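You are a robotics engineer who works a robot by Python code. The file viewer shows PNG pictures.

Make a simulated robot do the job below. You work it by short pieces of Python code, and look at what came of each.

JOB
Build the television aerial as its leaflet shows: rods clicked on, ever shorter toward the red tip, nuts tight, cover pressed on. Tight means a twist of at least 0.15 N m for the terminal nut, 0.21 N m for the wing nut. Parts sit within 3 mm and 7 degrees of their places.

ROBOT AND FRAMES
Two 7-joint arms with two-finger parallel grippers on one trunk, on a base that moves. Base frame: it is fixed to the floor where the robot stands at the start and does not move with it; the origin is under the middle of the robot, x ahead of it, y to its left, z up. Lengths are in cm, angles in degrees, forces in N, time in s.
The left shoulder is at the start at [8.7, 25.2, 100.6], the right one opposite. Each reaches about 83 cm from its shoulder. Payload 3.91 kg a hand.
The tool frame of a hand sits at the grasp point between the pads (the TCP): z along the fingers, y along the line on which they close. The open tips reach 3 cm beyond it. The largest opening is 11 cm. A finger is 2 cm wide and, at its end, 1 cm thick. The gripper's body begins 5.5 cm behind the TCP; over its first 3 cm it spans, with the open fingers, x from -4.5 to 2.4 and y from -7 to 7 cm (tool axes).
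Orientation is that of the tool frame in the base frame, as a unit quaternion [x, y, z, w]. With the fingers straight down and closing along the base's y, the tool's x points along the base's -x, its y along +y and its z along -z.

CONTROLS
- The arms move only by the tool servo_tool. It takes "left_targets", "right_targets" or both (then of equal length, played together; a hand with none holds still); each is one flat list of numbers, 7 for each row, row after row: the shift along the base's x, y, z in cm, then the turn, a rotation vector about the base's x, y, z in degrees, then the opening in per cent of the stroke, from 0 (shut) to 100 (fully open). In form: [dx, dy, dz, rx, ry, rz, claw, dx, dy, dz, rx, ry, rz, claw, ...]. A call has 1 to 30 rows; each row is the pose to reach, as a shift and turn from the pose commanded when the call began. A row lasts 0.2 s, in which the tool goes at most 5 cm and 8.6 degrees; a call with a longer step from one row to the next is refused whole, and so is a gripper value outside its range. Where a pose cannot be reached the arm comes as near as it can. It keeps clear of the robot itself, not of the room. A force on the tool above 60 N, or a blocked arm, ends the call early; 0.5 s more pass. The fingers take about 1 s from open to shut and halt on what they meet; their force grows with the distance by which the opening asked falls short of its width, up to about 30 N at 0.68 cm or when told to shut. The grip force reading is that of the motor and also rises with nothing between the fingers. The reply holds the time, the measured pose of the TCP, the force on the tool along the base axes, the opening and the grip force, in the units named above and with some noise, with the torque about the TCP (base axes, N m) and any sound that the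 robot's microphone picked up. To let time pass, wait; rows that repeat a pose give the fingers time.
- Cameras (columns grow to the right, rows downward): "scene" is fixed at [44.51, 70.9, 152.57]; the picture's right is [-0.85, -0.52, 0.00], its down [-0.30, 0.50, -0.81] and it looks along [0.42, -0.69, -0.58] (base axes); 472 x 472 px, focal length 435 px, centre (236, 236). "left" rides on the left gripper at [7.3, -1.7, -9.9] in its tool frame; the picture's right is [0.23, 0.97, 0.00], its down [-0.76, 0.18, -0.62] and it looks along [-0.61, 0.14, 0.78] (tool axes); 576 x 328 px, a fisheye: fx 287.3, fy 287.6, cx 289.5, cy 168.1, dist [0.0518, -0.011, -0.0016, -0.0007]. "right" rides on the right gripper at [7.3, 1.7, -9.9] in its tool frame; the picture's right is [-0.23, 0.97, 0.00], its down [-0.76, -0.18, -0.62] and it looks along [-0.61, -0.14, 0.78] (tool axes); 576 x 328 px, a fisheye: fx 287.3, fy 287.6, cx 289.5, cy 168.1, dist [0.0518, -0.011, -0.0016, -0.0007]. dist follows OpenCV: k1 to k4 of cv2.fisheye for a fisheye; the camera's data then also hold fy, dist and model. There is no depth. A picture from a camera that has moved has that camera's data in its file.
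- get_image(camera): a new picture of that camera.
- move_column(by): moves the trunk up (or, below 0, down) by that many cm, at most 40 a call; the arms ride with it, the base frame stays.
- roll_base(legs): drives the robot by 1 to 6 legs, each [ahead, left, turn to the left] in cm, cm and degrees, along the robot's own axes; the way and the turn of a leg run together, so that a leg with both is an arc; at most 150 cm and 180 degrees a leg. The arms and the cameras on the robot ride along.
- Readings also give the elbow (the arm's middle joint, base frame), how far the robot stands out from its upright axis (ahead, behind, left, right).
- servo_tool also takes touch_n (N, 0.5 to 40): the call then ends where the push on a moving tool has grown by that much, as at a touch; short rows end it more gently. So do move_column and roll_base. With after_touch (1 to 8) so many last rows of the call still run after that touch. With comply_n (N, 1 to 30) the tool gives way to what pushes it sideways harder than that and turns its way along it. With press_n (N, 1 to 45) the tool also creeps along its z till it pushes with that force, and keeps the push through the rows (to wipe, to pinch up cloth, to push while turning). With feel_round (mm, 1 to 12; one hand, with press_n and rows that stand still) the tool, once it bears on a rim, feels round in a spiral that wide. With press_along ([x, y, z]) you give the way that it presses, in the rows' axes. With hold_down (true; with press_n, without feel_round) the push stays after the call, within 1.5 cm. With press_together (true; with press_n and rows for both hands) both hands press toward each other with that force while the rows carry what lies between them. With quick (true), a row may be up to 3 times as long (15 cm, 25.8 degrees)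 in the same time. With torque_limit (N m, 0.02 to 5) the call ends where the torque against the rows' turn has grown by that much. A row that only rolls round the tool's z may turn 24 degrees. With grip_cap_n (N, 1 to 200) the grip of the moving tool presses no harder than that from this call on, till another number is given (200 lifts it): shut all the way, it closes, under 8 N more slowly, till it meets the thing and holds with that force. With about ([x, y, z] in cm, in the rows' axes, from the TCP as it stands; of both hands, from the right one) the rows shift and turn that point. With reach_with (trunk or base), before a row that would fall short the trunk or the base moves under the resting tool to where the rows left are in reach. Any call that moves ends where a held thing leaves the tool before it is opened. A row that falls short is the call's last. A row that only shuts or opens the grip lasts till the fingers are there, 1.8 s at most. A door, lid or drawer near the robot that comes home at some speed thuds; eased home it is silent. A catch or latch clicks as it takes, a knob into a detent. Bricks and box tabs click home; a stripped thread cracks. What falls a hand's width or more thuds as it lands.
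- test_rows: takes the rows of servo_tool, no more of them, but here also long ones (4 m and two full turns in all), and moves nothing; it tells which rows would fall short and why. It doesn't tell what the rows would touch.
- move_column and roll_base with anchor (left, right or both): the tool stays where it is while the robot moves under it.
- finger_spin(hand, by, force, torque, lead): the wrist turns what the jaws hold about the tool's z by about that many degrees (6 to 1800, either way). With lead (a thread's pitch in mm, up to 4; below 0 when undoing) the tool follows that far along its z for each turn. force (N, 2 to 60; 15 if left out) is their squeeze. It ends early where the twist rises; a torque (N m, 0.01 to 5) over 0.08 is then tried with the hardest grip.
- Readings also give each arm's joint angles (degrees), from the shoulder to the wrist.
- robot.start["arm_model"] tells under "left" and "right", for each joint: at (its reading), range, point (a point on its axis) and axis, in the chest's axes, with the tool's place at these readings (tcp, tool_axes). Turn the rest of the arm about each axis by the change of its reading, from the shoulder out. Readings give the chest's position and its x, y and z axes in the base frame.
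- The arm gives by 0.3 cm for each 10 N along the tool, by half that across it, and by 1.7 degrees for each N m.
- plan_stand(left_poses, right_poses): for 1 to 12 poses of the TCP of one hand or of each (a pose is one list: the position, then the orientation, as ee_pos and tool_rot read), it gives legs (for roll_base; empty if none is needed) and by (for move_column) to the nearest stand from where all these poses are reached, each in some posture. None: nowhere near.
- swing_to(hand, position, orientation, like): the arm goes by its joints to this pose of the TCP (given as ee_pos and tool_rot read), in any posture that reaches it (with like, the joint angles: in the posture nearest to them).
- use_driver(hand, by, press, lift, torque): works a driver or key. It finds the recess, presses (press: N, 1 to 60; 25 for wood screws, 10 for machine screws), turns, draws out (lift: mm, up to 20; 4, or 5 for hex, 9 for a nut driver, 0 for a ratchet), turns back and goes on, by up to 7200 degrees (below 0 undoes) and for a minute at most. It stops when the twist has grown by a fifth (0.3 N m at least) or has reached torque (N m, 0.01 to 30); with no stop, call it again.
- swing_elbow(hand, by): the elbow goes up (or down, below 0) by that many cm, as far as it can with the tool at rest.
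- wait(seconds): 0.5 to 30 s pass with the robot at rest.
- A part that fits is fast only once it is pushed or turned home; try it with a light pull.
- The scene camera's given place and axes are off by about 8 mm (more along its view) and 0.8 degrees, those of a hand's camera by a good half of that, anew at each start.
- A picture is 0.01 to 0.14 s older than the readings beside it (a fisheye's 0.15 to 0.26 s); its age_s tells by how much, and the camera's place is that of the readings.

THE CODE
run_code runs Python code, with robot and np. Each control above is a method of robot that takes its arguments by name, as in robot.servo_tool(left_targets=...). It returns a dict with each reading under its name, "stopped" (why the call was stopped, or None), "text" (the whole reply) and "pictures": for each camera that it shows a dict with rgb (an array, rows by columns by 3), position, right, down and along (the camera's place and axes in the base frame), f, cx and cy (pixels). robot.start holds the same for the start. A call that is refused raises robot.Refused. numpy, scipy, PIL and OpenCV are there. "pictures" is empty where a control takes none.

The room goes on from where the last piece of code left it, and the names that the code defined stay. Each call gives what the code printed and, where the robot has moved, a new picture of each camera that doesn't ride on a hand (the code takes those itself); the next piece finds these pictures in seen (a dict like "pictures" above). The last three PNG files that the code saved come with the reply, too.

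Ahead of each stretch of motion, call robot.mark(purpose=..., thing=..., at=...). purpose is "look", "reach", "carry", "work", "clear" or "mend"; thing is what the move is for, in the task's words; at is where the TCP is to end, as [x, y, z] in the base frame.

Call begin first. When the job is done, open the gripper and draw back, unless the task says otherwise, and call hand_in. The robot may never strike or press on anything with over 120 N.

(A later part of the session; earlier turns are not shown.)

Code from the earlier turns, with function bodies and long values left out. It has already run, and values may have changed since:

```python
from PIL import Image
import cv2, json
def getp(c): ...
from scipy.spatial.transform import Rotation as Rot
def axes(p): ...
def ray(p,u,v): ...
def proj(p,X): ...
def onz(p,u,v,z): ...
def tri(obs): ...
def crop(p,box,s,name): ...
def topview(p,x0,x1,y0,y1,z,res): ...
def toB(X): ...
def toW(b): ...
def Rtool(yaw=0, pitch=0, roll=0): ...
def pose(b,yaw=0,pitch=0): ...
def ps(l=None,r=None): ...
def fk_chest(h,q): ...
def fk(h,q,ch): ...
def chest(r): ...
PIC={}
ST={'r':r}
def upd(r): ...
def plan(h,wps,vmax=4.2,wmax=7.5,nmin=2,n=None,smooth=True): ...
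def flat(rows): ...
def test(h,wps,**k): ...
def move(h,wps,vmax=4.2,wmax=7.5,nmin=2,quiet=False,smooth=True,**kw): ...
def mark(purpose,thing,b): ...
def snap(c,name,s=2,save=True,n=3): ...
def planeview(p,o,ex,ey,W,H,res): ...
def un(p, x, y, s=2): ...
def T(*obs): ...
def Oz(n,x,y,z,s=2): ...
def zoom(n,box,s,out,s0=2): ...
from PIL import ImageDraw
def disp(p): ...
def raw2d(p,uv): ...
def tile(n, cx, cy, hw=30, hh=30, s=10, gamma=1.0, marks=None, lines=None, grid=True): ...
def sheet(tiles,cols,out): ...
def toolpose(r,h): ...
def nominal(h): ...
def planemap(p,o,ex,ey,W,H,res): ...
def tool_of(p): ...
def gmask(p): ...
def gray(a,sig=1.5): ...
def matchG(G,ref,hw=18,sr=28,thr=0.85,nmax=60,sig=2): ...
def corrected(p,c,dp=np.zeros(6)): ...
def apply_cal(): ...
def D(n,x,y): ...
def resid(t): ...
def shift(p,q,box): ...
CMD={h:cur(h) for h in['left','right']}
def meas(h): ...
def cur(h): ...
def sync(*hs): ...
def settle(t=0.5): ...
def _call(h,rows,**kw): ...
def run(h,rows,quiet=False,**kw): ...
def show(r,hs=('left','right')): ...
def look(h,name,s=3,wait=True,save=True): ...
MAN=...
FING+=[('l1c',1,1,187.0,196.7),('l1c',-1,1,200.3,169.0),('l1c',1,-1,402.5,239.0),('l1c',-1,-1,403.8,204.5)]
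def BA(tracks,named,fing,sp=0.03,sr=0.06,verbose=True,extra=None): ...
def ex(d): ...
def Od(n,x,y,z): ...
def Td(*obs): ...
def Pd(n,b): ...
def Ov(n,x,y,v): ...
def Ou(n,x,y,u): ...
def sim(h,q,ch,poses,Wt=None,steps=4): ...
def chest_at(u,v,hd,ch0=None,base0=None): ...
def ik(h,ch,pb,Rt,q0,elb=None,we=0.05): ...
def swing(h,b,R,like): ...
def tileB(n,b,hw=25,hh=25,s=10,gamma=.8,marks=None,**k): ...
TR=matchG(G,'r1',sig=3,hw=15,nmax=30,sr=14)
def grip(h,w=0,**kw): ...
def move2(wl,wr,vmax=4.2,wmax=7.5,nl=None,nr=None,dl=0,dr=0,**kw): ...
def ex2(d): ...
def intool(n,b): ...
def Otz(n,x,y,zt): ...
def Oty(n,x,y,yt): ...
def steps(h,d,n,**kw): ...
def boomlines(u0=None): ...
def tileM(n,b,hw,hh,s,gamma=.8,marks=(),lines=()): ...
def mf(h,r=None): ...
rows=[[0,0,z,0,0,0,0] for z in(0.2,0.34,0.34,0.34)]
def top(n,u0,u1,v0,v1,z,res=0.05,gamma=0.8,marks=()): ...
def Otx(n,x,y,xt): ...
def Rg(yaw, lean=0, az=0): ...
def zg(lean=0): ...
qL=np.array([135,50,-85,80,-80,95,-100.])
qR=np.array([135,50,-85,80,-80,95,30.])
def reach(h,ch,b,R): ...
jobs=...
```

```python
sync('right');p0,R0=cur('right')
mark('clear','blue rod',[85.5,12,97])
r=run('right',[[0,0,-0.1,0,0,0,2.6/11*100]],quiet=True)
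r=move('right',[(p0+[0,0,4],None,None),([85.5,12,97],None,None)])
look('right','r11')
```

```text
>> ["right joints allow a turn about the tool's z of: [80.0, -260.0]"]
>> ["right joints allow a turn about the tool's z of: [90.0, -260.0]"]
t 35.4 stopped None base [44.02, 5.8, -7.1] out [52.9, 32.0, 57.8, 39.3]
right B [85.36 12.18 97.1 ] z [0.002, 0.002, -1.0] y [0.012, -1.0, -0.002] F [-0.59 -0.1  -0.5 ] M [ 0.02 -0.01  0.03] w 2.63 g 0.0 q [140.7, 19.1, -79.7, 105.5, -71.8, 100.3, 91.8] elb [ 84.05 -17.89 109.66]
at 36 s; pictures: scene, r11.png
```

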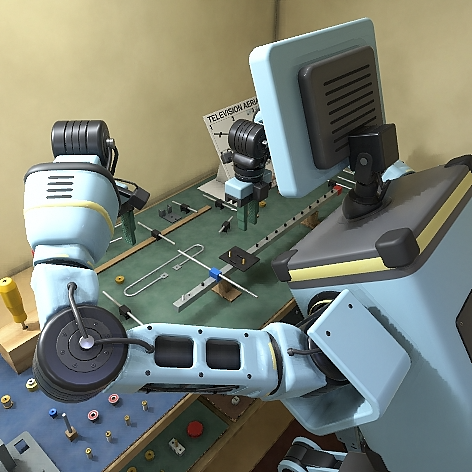

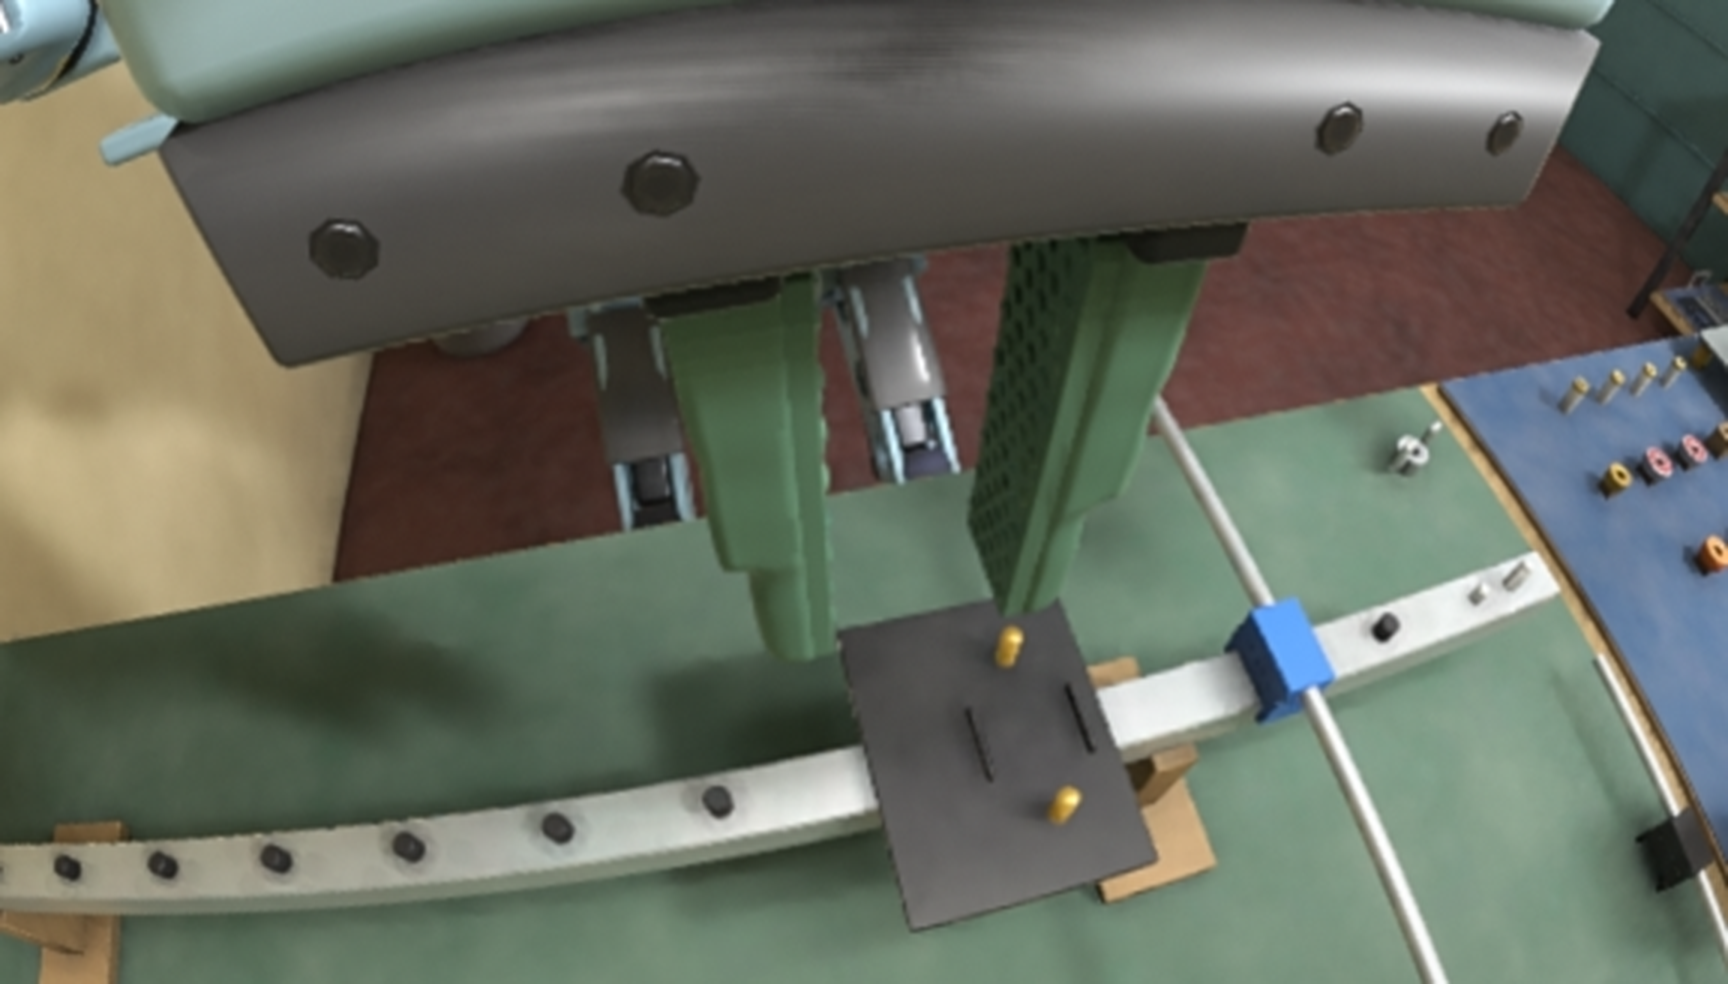

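```python
def poseR(b,R): return list(map(float,toW(b)))+list(map(float,R.as_quat()))
for b,R in[([125.6,28.7,82.8],Rg(90,15,0)),([117.6,30,82.8],Rg(0)),([119.3,2,82.8],Rg(0)),([115,17,82.8],Rg(0))]:
    print(robot.plan_stand(left_poses=[poseR(b,R)])['text'])
print(robot.plan_stand(right_poses=[poseR([121,6.5,82],Rg(-90))])['text'])
```

```text
legs: [[0.0, 0.0, -60.0]]
by: 0.0
legs: [[0.0, 0.0, -60.0]]
by: 0.0
legs: [[0.0, -7.5, 0.0], [0.0, 0.0, -60.0]]
by: 0.0
legs: [[0.0, 0.0, -60.0]]
by: 0.0
legs: [[0.0, 0.0, 60.0]]
by: 0.0
at 36 s; pictures: scene
```

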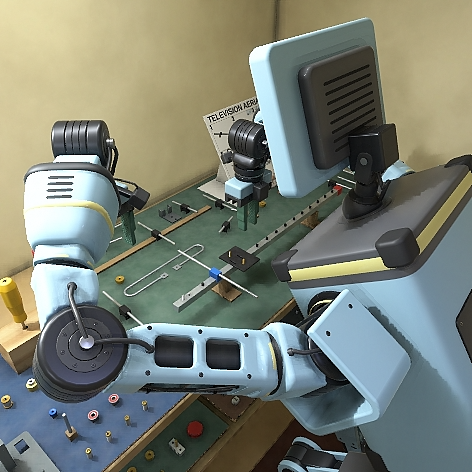

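```python
bx=toB(ST['r']['robot x, y, heading'][:2]+[0]);bh=ST['r']['robot x, y, heading'][2]+10
def probe(turn,du=0,d=58):
    hd=bh+turn;ch2=chest_at(bx[0]+du,bx[1],hd);c,A=ch2;L=[];R=[]
    for h,lst,sg_ in(('left',L,1),('right',R,-1)):
        sh=toB(c+A.T@np.array([2,25.2*sg_,0]))
        for a in(-15,40,95):
            az=np.radians(hd+sg_*a);dv=np.array([np.cos(az),np.sin(az),0])
            lst.append(poseR(sh+dv*(d+19*np.sin(np.radians(45)))+[0,0,8-19*np.cos(np.radians(45))],Rg(hd+sg_*a,45,hd+sg_*a)))
    return robot.plan_stand(left_poses=L,right_poses=R)['text'].replace('\n',' ')
for tn in[0,-15,-30,-45,-60,15,30,45]: print(tn,probe(tn))
```

```text
0 legs: [] by: 0.0
-15 legs: [[0.0, 0.0, -15.0]] by: 0.0
-30 legs: [[0.0, 0.0, -30.0]] by: 0.0
-45 legs: None by: None
-60 legs: [[0.0, 0.0, -60.0]] by: 0.0
15 legs: [[0.0, 0.0, 15.0]] by: 0.0
30 legs: [[0.0, 0.0, 30.0]] by: 0.0
45 legs: None by: None
at 36 s; pictures: scene
```

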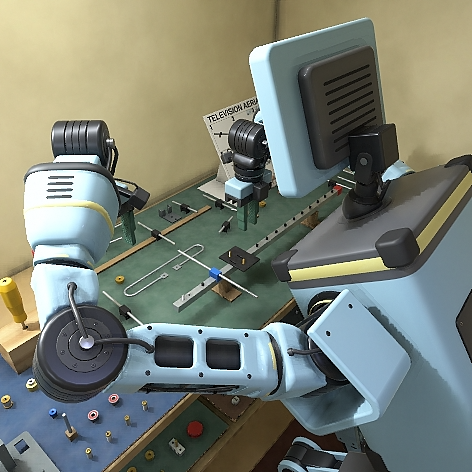

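```python
mark('reach','blue rod',[125.6,28.7,82.8])
r=upd(robot.roll_base(legs=[[0,0,-27]]));show(r)
look('left','l12',3);look('right','r12',2,wait=False);sync('left','right');show(ST['r']);print(toB(ST['r']['robot x, y, heading'][:2]+[0]))
```

```text
t 37.7 stopped None base [44.28, 5.71, -33.8] out [53.0, 32.0, 57.8, 39.2]
left B [ 98.74  23.87 106.89] z [0.002, -0.0, -1.0] y [0.291, 0.957, 0.0] F [ 0.84 -0.16  0.4 ] M [-0.03 -0.02 -0.03] w 11.0 g 0.2 q [156.9, 55.4, -87.4, 97.4, -67.1, 115.1, -125.4] elb [ 87.31  48.76 111.81]
right B [80.44 -7.08 97.13] z [0.0, 0.0, -1.0] y [-0.444, -0.896, 0.0] F [-0.2   0.57 -0.2 ] M [ 0.02 -0.01 -0.03] w 2.63 g 0.0 q [140.7, 19.0, -79.7, 105.3, -71.7, 100.4, 91.8] elb [ 65.22 -33.42 109.45]
t 38.2 stopped None base [44.28, 5.71, -33.8] out [53.0, 32.0, 57.8, 39.2]
left B [ 98.81  23.91 106.96] z [0.004, -0.0, -1.0] y [0.291, 0.957, 0.001] F [-0.21  0.06 -0.4 ] M [0.   0.04 0.02] w 11.0 g 0.0 q [156.8, 55.4, -87.4, 97.4, -67.1, 115.1, -125.4] elb [ 87.31  48.76 111.81]
right B [80.44 -7.13 97.13] z [0.0, 0.0, -1.0] y [-0.446, -0.895, 0.0] F [ 0.41  1.7  -0.1 ] M [ 0.02 -0.03 -0.02] w 2.63 g 0.1 q [140.7, 19.0, -79.8, 105.3, -71.7, 100.4, 91.8] elb [ 65.35 -33.21 109.6 ]
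[42.62 13.31  0.  ]
at 38 s; pictures: scene, l12.png, r12.png
```

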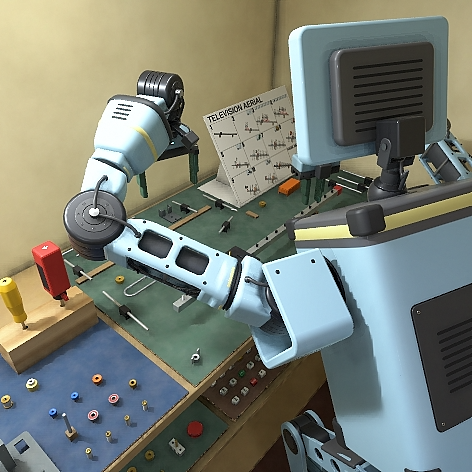

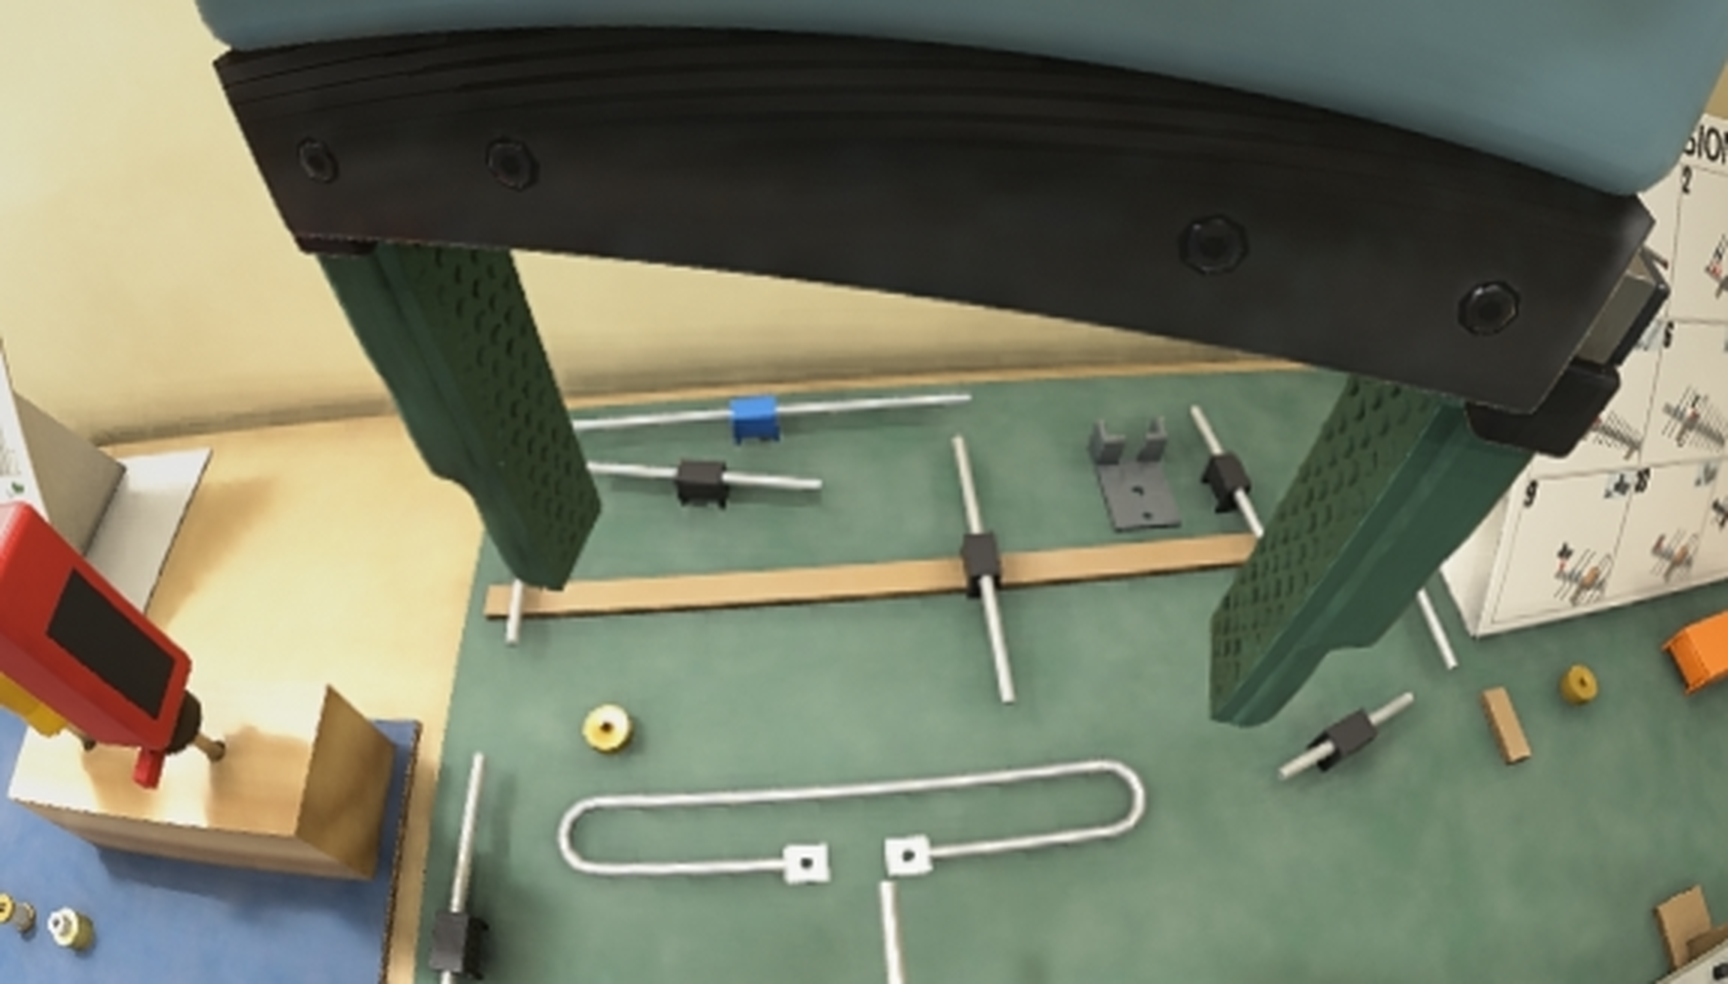

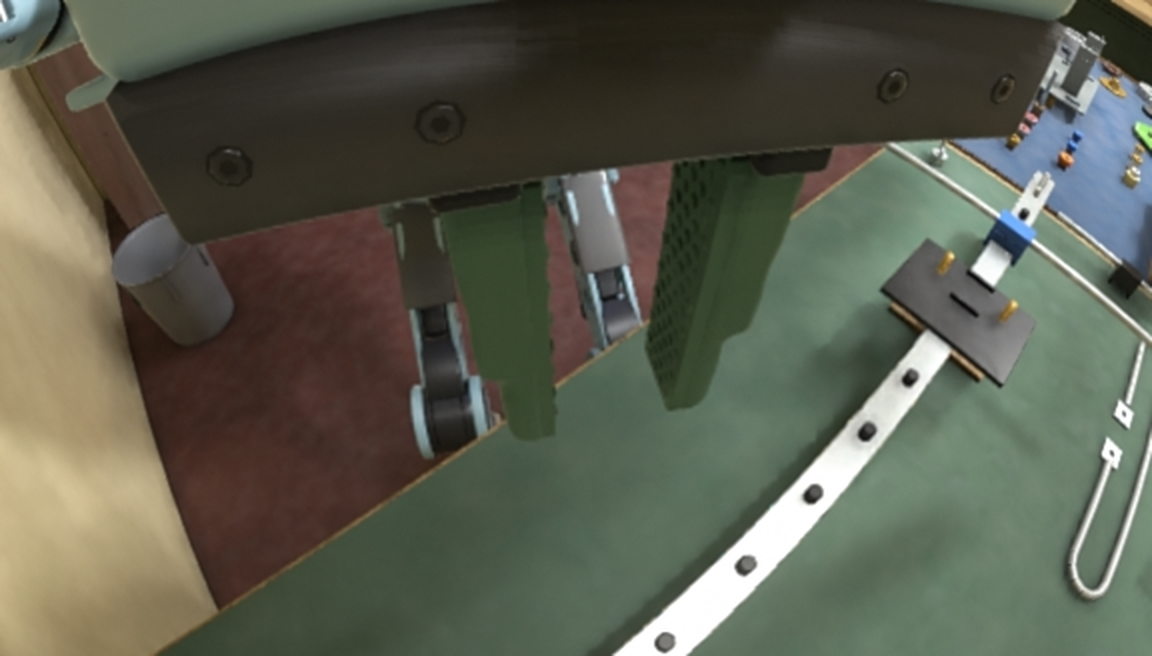

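```python
ZR=80.45
print('rod z',T(('l12',1007,699,3),('l8',1033,472,2),('l5',723,296,2),('r1',127,395,2)))
def length(n,s,a,b,z=ZR):
    A=Oz(n,*a,z,s);B=Oz(n,*b,z,s);d=B-A;return np.round((A+B)/2,2),round(float(np.linalg.norm(d)),1),round(float(np.degrees(np.arctan2(d[1],d[0]))),1)
print('D',length('l12',3,(1007,699),(958,437)),length('l8',2,(1033,473),(1022,329)))
print('G',length('l12',3,(1411,697),(1283,774)),length('l1',2,(825,343),(731,346)))
print('A',length('l5',2,(387,405),(470,260)),length('l8',2,(683,629),(757,404)))
print('B',length('l8',2,(782,347),(796,251)))
print('E',length('l8',2,(1150,447),(1127,361)),Oz('l12',1196,408,ZR,3))
print('F',length('r1',2,(352,375),(351,265)),Oz('l12',1453,666,ZR,3),Oz('r5',122,302,ZR,2))
print('C',length('r1',2,(103,308),(38,309)),Oz('l12',821,485,ZR,3),Oz('l8',826,268,ZR,2))
print('H',length('r1',2,(822,570),(737,341)),'I',length('r1',2,(904,639),(824,427)),'J',length('r1',2,(959,617),(871,404)),'blue2',length('r1',2,(798,636),(703,355)))
print('blue1',Oz('l12',970,398,ZR,3),Oz('l8',799,236,ZR,2),Oz('l12',600,425,ZR,3))
print('back',[Oz('l12',*q,78.7,3) for q in[(650,404),(650,397),(1000,380),(1000,373),(250,428)]])
sheet([top('l12',117,133,20,38,80.92,0.025),top('l12',112,128,-2,20,80.92,0.025)],2,'a.png')
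```

```text
rod z (array([107.68,  17.12,  80.42]), [0.19, 0.09, 0.22, 0.02])
D (array([115.51,  17.24,  80.45]), 16.1, 0.1) (array([115.57,  17.08,  80.45]), 16.0, -1.2)
G (array([103.37,   0.7 ,  80.45]), 8.9, 107.0) (array([103.44,   0.62,  80.45]), 9.0, 107.1)
A (array([97.32, 41.71, 80.45]), 17.3, -1.5) (array([97.19, 41.75, 80.45]), 17.4, -1.3)
B (array([117.89,  40.92,  80.45]), 11.9, 2.4)
E (array([119.71,   1.88,  80.45]), 10.4, 4.6) [124.87   2.3   80.45]
F (array([113.57,  -7.54,  80.45]), 14.0, 4.4) [105.91  -7.02  80.45] [106.18  -6.99  80.45]
C (array([121.74,  31.82,  80.45]), 13.0, 80.1) [120.66  25.1   80.45] [122.79  38.06  80.45]
H (array([ 93.52, -42.96,  80.45]), 21.6, -0.3) I (array([ 84.9 , -47.66,  80.45]), 18.7, -0.3) J (array([ 85.37, -53.14,  80.45]), 19.9, -0.5) blue2 (array([ 90.97, -39.42,  80.45]), 24.9, 0.2)
blue1 [126.55  16.09  80.45] [126.16  41.15  80.45] [126.18  37.91  80.45]
back [array([129.39,  35.52,  78.7 ]), array([130.01,  35.58,  78.7 ]), array([129.72,  13.5 ,  78.7 ]), array([130.35,  13.38,  78.7 ]), array([130.36,  65.76,  78.7 ])]
at 38 s; pictures: a.png
```

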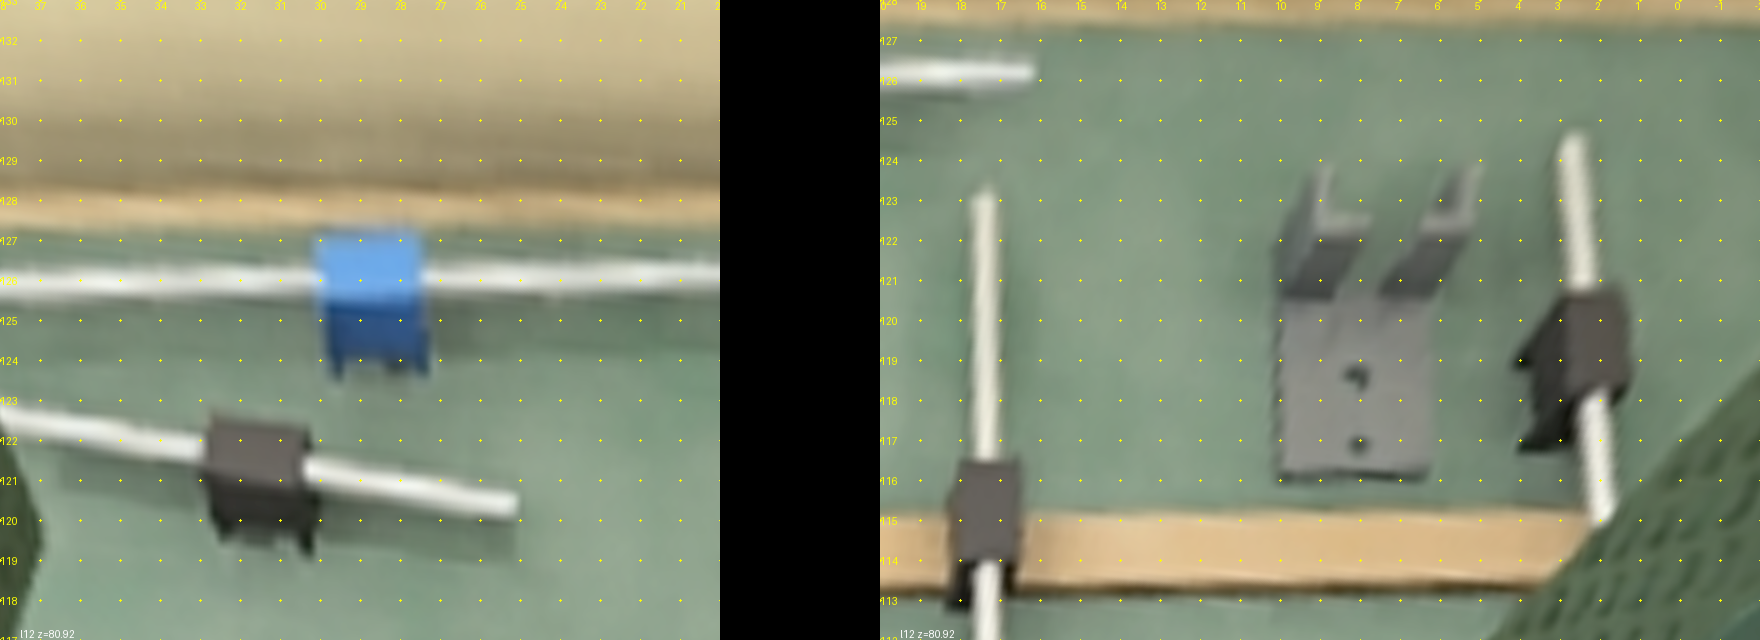

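```python
Rb=Rg(90.8,15,0.8);zt=toB(Rb.apply([0,0,1]));Pc=np.array([126.33,28.75,80.3]);Gp=Pc-2.4*zt;print(Gp)
w=[(Gp-6.5*zt,Rb,3.0)]
for o_ in sim('left',ST['r']['left_joint angles'],chest(ST['r']),[(w[0][0],Rb),(Gp,Rb),(Gp+[-3,0,10],Rb),([95,28,95],Rg(20)),([85.7,27.6,92],Rg(0)),([85.7,27.6,89],Rg(0))]): print(*o_)
test('left',w)
mark('reach','blue rod',Gp)
r=move('left',w)
look('left','l13');show(ST['r'],('left',))
```

```text
[125.71  28.74  82.62]
[137.09  46.51 -99.79  56.52 -91.11  80.95 -55.31] [ 91.91  43.05 105.08] 0.0 [43.  49.7]
[ 130.29   43.74 -100.19   50.15  -90.8    74.19  -58.06] [ 92.69  41.35 102.2 ] 0.0 [41.3 42.8]
[141.12  47.86 -99.38  59.89 -90.96  85.15 -53.8 ] [ 91.33  43.94 106.68] 0.0 [42. 44.]
[150.67  71.27 -93.88 119.66 -72.79 103.25 -85.95] [ 84.07  55.76 106.1 ] 0.0 [45.  55.8]
[150.33  76.15 -92.52 139.57 -69.48  99.34 -91.09] [ 82.31  57.68 104.98] 0.0 [56.2 57.7]
[146.86  77.29 -95.27 141.52 -74.79  96.01 -91.26] [ 82.12  57.99 104.  ] 0.0 [57.9 58. ]
18 every row is in reach
>> ["left joints allow a turn about the tool's z of: [110.0, -220.0]"]
t 42.2 stopped None base [44.28, 5.71, -33.8] out [73.0, 32.0, 54.1, 39.2]
left B [123.95  28.57  88.71] z [0.258, 0.001, -0.966] y [-0.966, -0.017, -0.258] F [-0.12  0.69 -1.1 ] M [0.01 0.   0.  ] w 3.02 g 0.0 q [135.3, 46.8, -97.2, 56.9, -92.7, 81.5, -54.9] elb [ 92.12  43.28 104.86]
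t 42.7 stopped None base [44.28, 5.71, -33.8] out [73.0, 32.0, 54.1, 39.3]
left B [123.92  28.56  88.71] z [0.258, 0.001, -0.966] y [-0.966, -0.015, -0.258] F [-0.05 -0.31  0.1 ] M [ 0.02 -0.02  0.03] w 3.02 g 0.0 q [135.4, 46.8, -97.2, 57.1, -92.7, 81.4, -54.9] elb [ 92.12  43.28 104.86]
at 43 s; pictures: scene, l13.png
```

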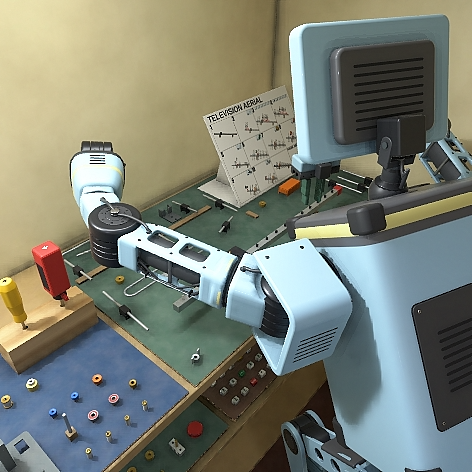

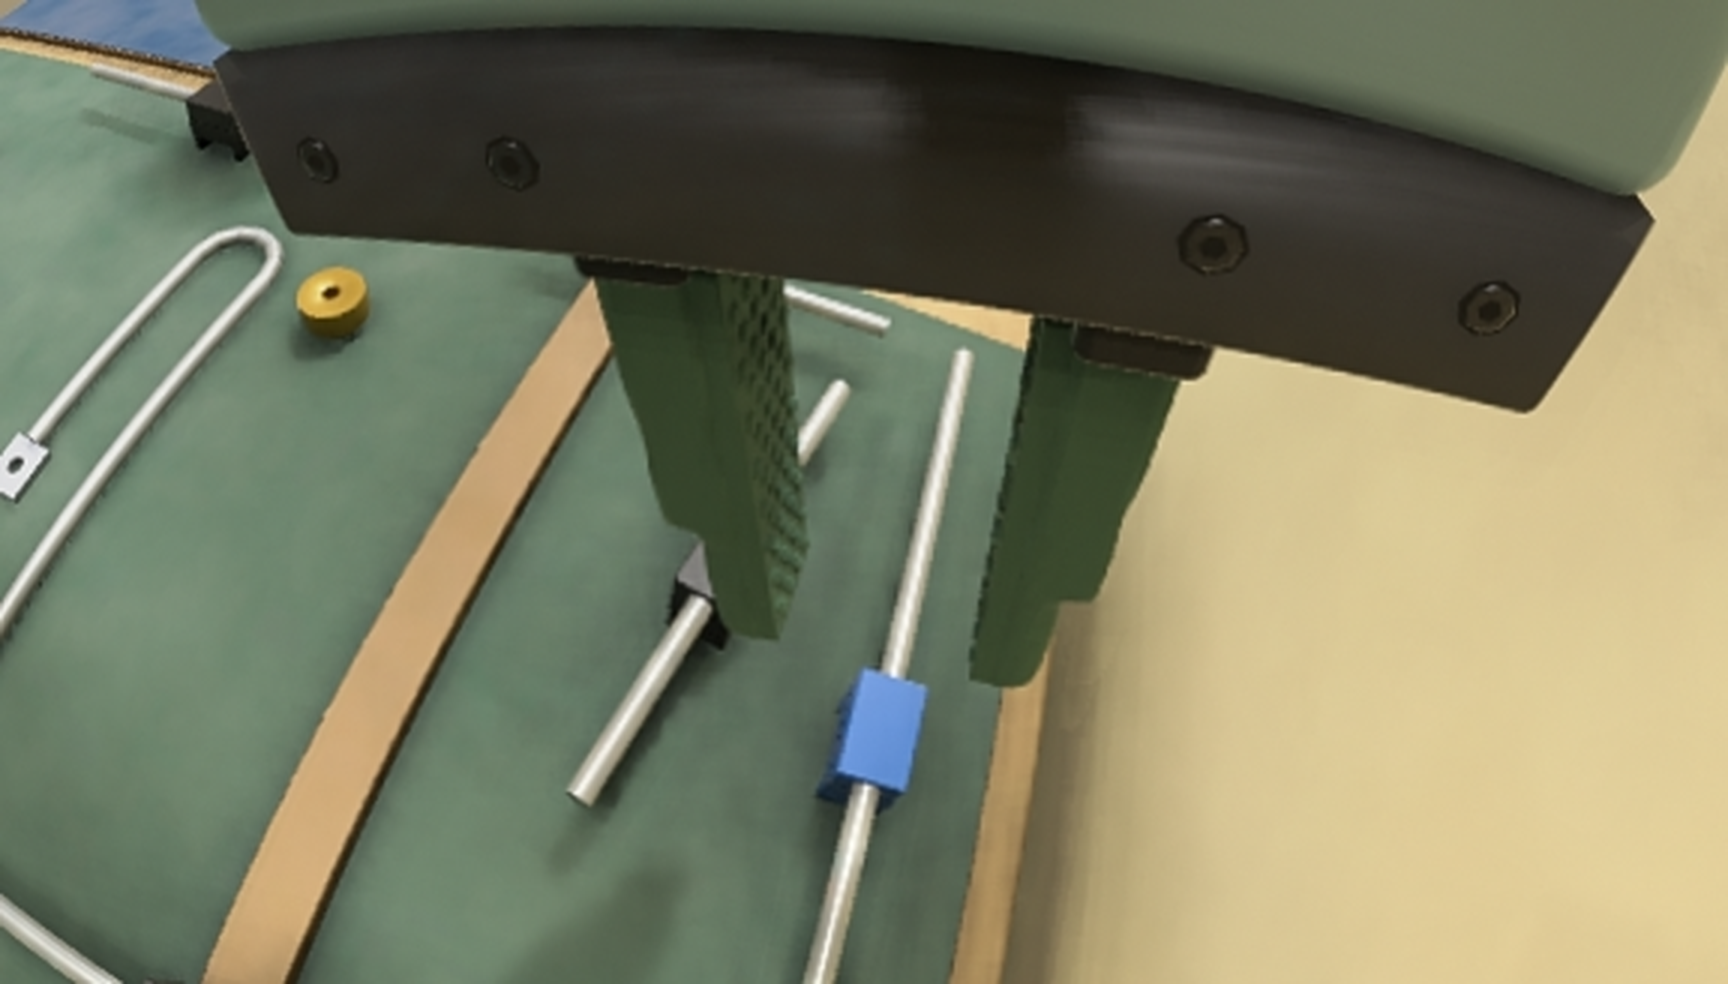

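```python
sheet([tile('l13',292,246,28,30,10),tile('l12',251,140,14,14,20),tile('l13',258,195,22,28,10,gamma=.7),tile('l13',335,215,22,22,12,gamma=.7),tile('l13',111,100,18,18,15),tile('l12',202,243,12,12,20),tile('l13',12,155,14,14,18),tile('l12',285,286,30,14,10)],4,'a.png')
```

```text
at 43 s; pictures: none, as the robot has not moved
```

View /workdir/runs/start0/a.png

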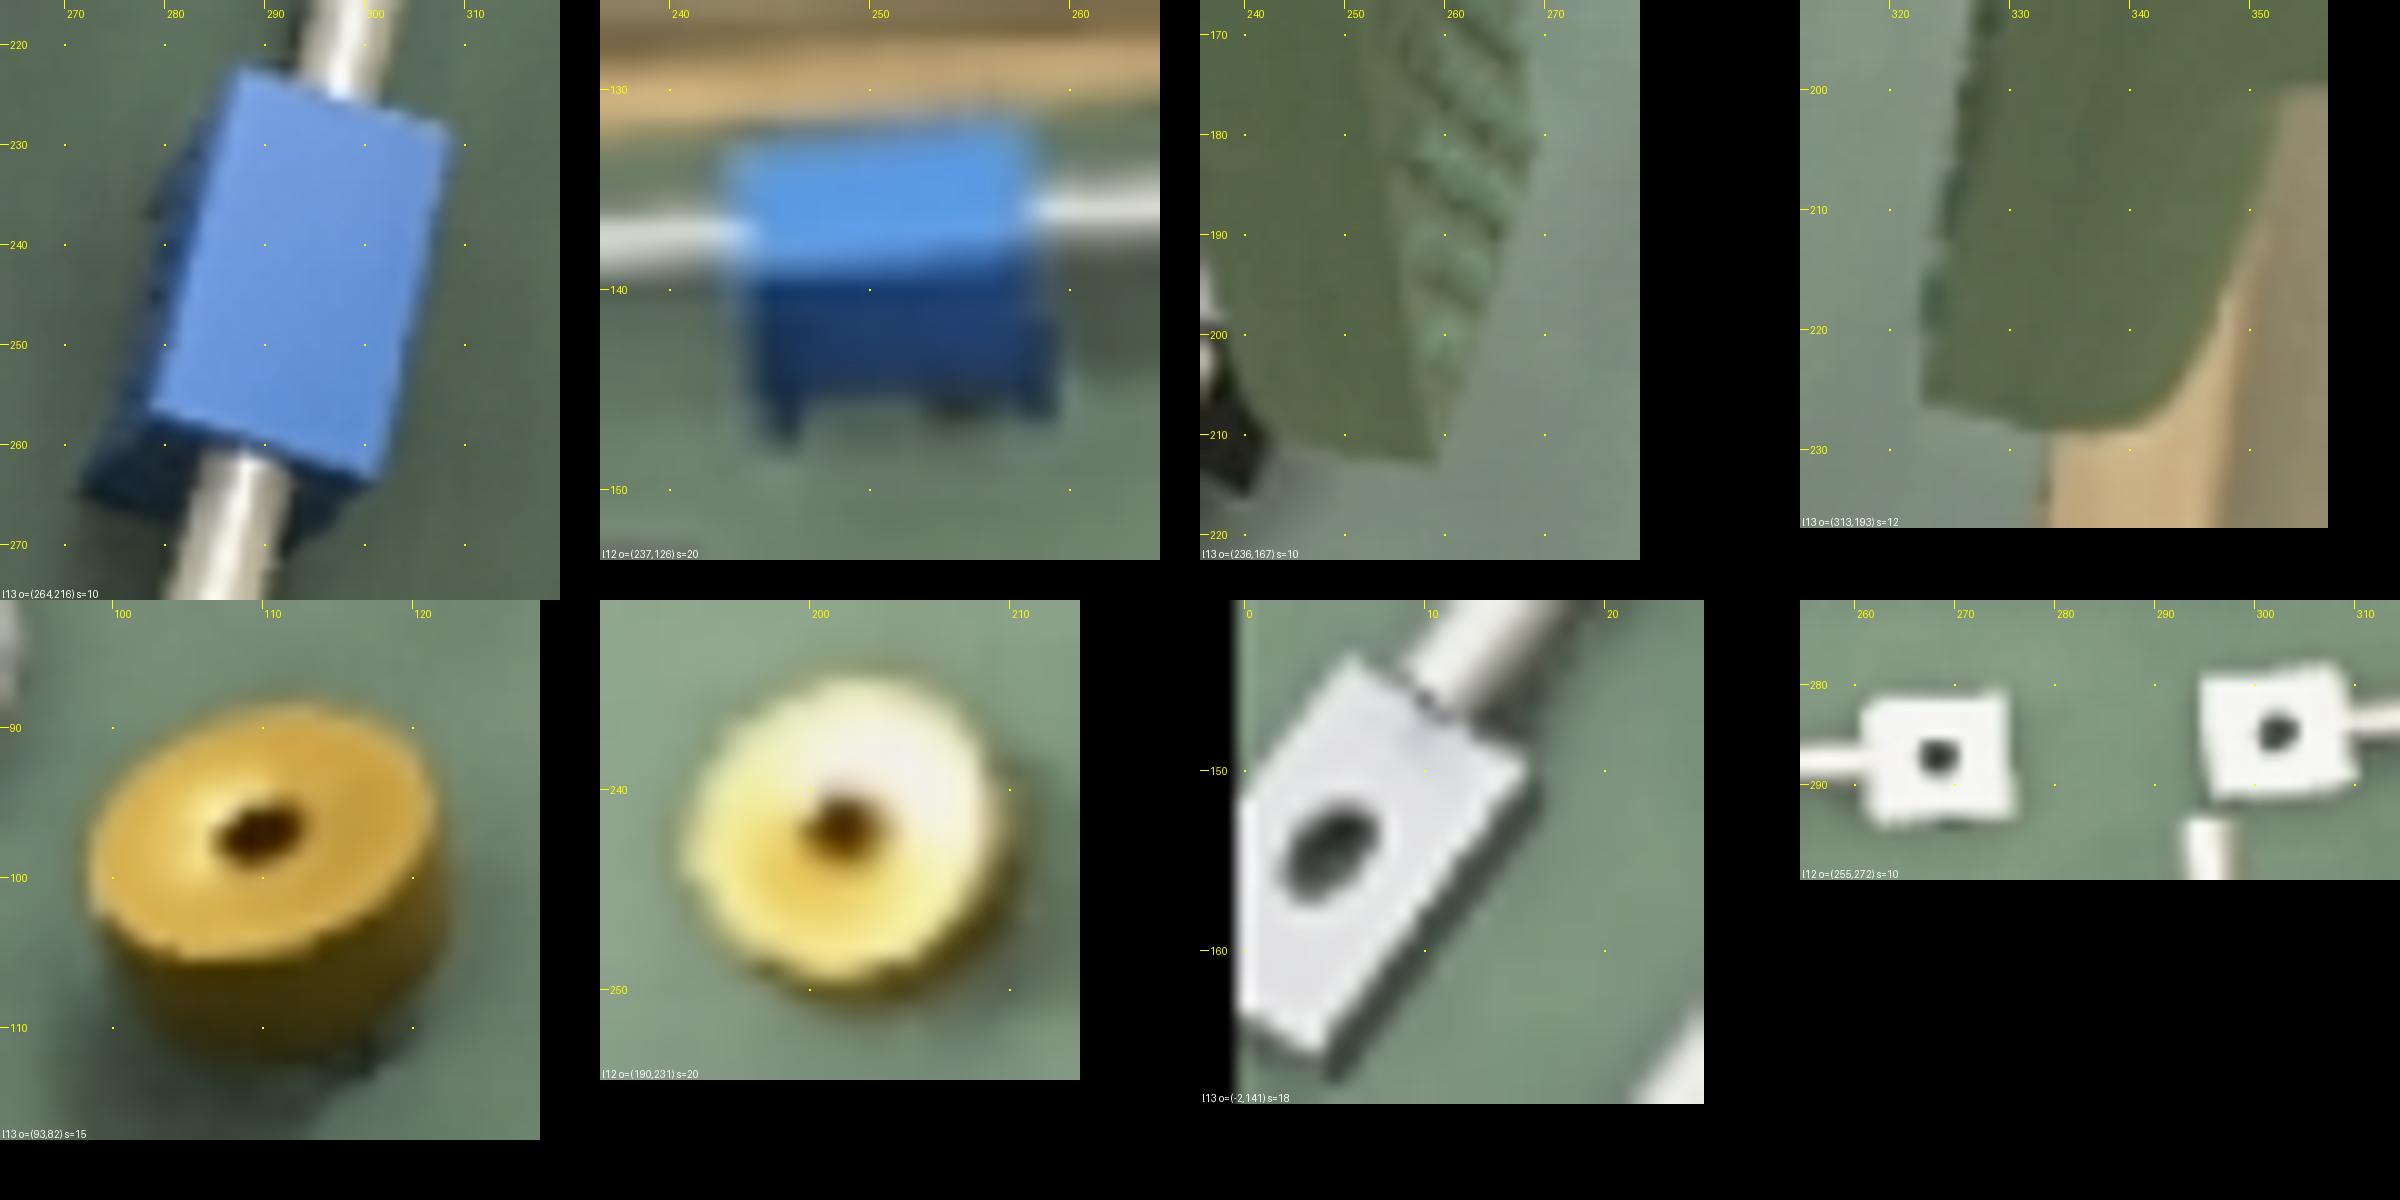

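```python
for k,a,b in[('qNL',(287.6,221.8),(243.2,139.3)),('qFL',(308.8,228.3),(242.9,132.7)),('qFR',(301.3,263.6),(257.8,131.3)),('qNR',(278.3,256.3),(258.3,138.0))]: MAN[k]=[D('l13',*a),D('l12',*b)]
MAN['nut2']+=[D('l13',109.9,97.0),D('l12',201.7,241.9)];MAN['tabL']+=[D('l13',4.8,154.6),D('l12',268.4,287.2)];MAN['tabR']+=[D('l12',302.3,284.8)]
FING+=[('l13',1,1,259.3,212.8),('l13',1,-1,322.7,226.1)]
def ex3(d): return np.r_[ex2(d),np.array([d[k][2]-d['bFL'][2] for k in['qNL','qFL','qFR','qNR']])/0.03]
out=BA(TR,MAN,FING,extra=ex3,sp=0.05,sr=0.08)
for k,v in out.items(): print(k,v)
c=np.array([Od('l13',*a,out['bFL'][2]) for a in[(287.6,221.8),(308.8,228.3),(301.3,263.6),(278.3,256.3)]]);print(c,c.mean(0),toB(tool_of(PIC['l13'])[0]))
print(length('l13',3,(820,980),(963,352)))
```

```text
left [ 0.4  -0.08  0.44  0.54 -0.25 -0.45] sd [0.03 0.1  0.12 0.11 0.09 0.07]
right [ 0.64 -0.26  0.63 -0.59 -0.32  0.08] sd [0.03 0.1  0.12 0.15 0.1  0.07]
finger [-0.04  0.07 -0.03] [0.01 0.02 0.14] median res 0.0729618702220165 n>3s 1 / 280 
fing res [ 0.15 -0.18 -0.21 -0.69  0.23  0.03 -0.52  1.04 -0.54  0.41  0.22 -0.31  0.17 -0.15 -0.33  0.61 -0.63 -0.08  0.51 -0.78  0.25 -0.37 -0.1   0.38]
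l12 [-0.01 -0.03 -0.   -0.05  0.02 -0.02]
l13 [ 0.03  0.01 -0.    0.   -0.03 -0.  ]
l1c [ 0.02  0.04  0.02  0.04 -0.04 -0.01]
l5 [ 0.01  0.04  0.    0.05 -0.    0.06]
r1 [-0.04 -0.01  0.01  0.04 -0.   -0.04]
r4c [ 0.04 -0.    0.02 -0.   -0.04  0.03]
r5 [-0.03  0.02 -0.05  0.01  0.05  0.  ]
r6 [ 0.   -0.    0.01  0.01 -0.01 -0.01]
r8 [-0.06 -0.09 -0.01 -0.06  0.02 -0.  ]
bFL [ 92.09 -38.54  80.88]
bFR [ 92.12 -40.11  80.87]
bNR [ 89.56 -40.12  80.88]
bNL [ 89.58 -38.55  80.86]
cFL [104.72 -26.9   81.07]
cFR [105.1  -34.88  81.07]
cNL [101.09 -27.11  81.07]
cbNL [101.12 -27.17  78.54]
cbNR [101.41 -35.13  78.76]
nut1 [103.44 -16.83  79.8 ]
pFL [89.83 18.02 85.69]
pFR [89.88 11.73 85.7 ]
pNL [81.63 17.94 85.7 ]
pNR [81.75 11.68 85.73]
postF [87.92 15.9  87.1 ]
postN [83.57 15.88 87.09]
tabL [101.    26.6   78.86]
tabR [101.03  22.19  78.86]
nut2 [107.41  35.58  79.81]
peg12 [ 86.08 -28.98  85.99]
peg1 [85.66 27.58 85.99]
peg2 [85.69 23.35 85.98]
peg3 [85.82  7.9  85.97]
peg4 [85.85  3.82 85.98]
qNL [125.39  29.89  80.87]
qFL [126.92  29.94  80.87]
qFR [126.96  27.36  80.88]
qNR [125.4   27.35  80.88]
[[125.36  29.87  80.88]
 [126.88  29.91  80.88]
 [126.92  27.34  80.88]
 [125.36  27.34  80.88]] [126.13  28.61  80.88] [123.97  28.54  88.76]
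(array([126.09,  32.14,  80.45]), 18.1, 91.0)
at 43 s; pictures: none, as the robot has not moved
```

```python
def syncp(n):
    h=PIC[n]['cam'];e,R=tool_of(PIC[n]);Rm=meas(h)[1];Rp=Rot.from_matrix(R)
    CMD[h]=(toB(e),Rot.from_rotvec((Rm*Rp.inv()).as_rotvec()/2)*Rp)
syncp('l13')
Gp=np.array([125.53,28.60,82.6])
r=move('left',[(Gp,Rg(91,15,1),2.8)],vmax=2.0)
r=grip('left');show(r,('left',))
look('left','l14');show(ST['r'],('left',))
```

```text
>> ["left joints allow a turn about the tool's z of: [110.0, -230.0]"]
t 44.3 stopped None base [44.28, 5.71, -33.8] out [74.5, 32.0, 53.5, 39.3]
left B [125.63  28.72  82.76] z [0.262, 0.009, -0.965] y [-0.965, -0.012, -0.263] F [ 0.23 -0.16 -0.3 ] M [-0.01  0.02  0.01] w 2.8 g 0.1 q [128.7, 44.3, -97.2, 51.0, -93.3, 74.9, -57.5] elb [ 92.58  41.45 102.12]
>> ["left joints allow a turn about the tool's z of: [110.0, -230.0]"]
t 44.9 stopped None base [44.28, 5.71, -33.8] out [74.4, 32.0, 53.4, 39.3]
left B [125.54  28.62  82.91] z [0.262, 0.009, -0.965] y [-0.965, -0.012, -0.263] F [-0.64 -0.42  1.3 ] M [0.01 0.02 0.  ] w 1.5 g 30.0 q [128.8, 44.4, -97.2, 51.4, -93.4, 75.0, -57.3] elb [ 92.58  41.45 102.12]
t 45.4 stopped None base [44.28, 5.71, -33.8] out [74.4, 32.0, 53.4, 39.3]
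left B [125.55  28.64  82.91] z [0.263, 0.006, -0.965] y [-0.965, -0.012, -0.263] F [-0.37 -0.78  2.6 ] M [-0.03  0.05 -0.02] w 1.51 g 29.7 q [128.8, 44.4, -97.2, 51.4, -93.3, 75.0, -57.3] elb [ 92.58  41.45 102.12]
at 45 s; pictures: scene, l14.png
```

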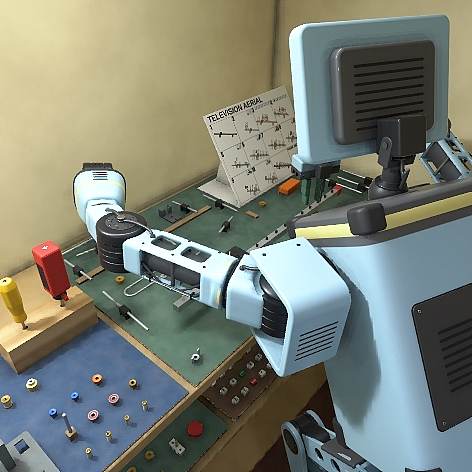

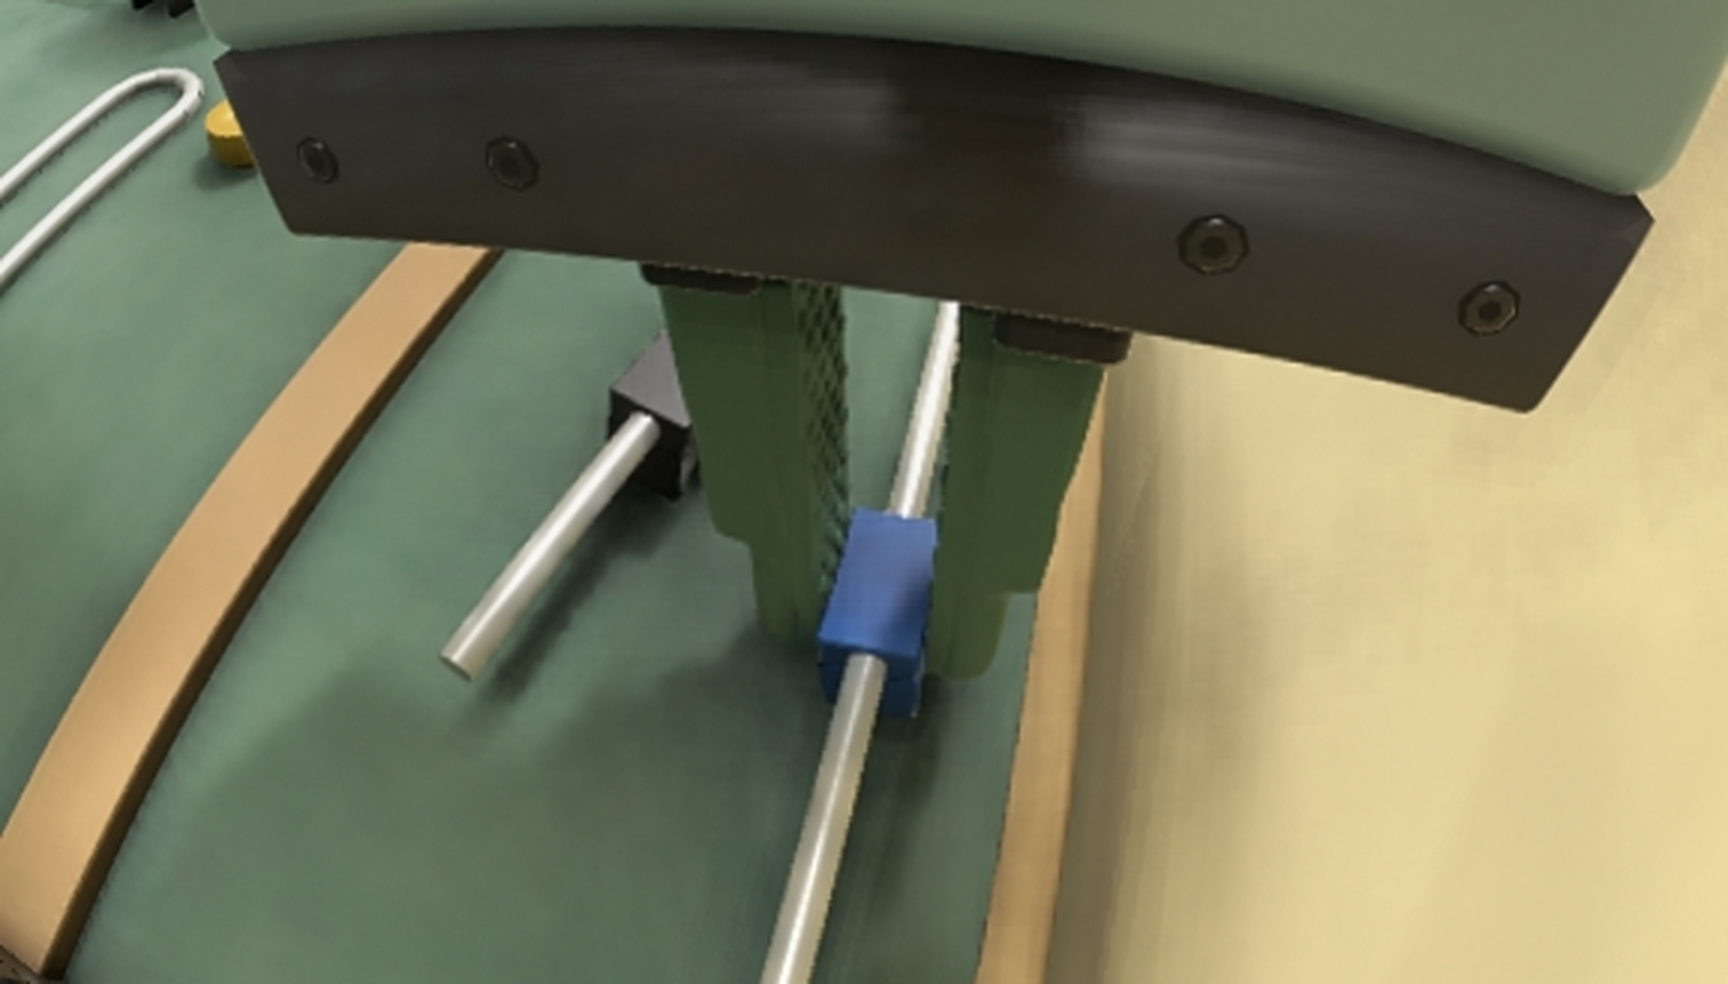

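```python
sync('left');p0,R0=cur('left')
w=[(p0+[-1.0,0,4.5],None,None),([119,28.5,94],Rg(78,8,0),None),([95,27.8,95],Rg(12),None),([85.7,27.6,91.6],Rg(0.4),None)]
test('left',w)
mark('carry','blue rod',[85.7,27.6,89])
r=move('left',w)
look('left','l15');show(ST['r'],('left',))
sheet([tile('l15',292,205,30,42,9,gamma=.6),tileM('l15',[85.7,23.35,87],40,42,9,lines=boomlines()),tileM('l15',[85.65,33,85.5],50,30,8,lines=boomlines())],2,'a.png')
```

```text
18 every row is in reach
>> ["left joints allow a turn about the tool's z of: [80.0, -260.0]"]
t 49.5 stopped None base [44.28, 5.71, -33.8] out [53.0, 32.0, 63.3, 39.2]
left B [85.71 27.68 91.37] z [-0.0, 0.002, -1.0] y [-0.01, 1.0, 0.002] F [ 0.45  0.89 -0.5 ] M [ 0.02 -0.03  0.02] w 1.51 g 29.8 q [147.5, 76.6, -90.4, 140.1, -70.5, 99.5, -90.4] elb [ 82.3   57.44 104.19]
t 50.0 stopped None base [44.28, 5.71, -33.8] out [53.0, 32.0, 63.3, 39.2]
left B [85.73 27.7  91.38] z [-0.0, 0.002, -1.0] y [-0.012, 1.0, 0.002] F [ 0.76 -0.88  0.  ] M [ 0.    0.   -0.01] w 1.51 g 30.0 q [147.5, 76.6, -90.5, 140.1, -70.5, 99.5, -90.4] elb [ 82.3   57.44 104.19]
at 50 s; pictures: scene, l15.png, a.png
```

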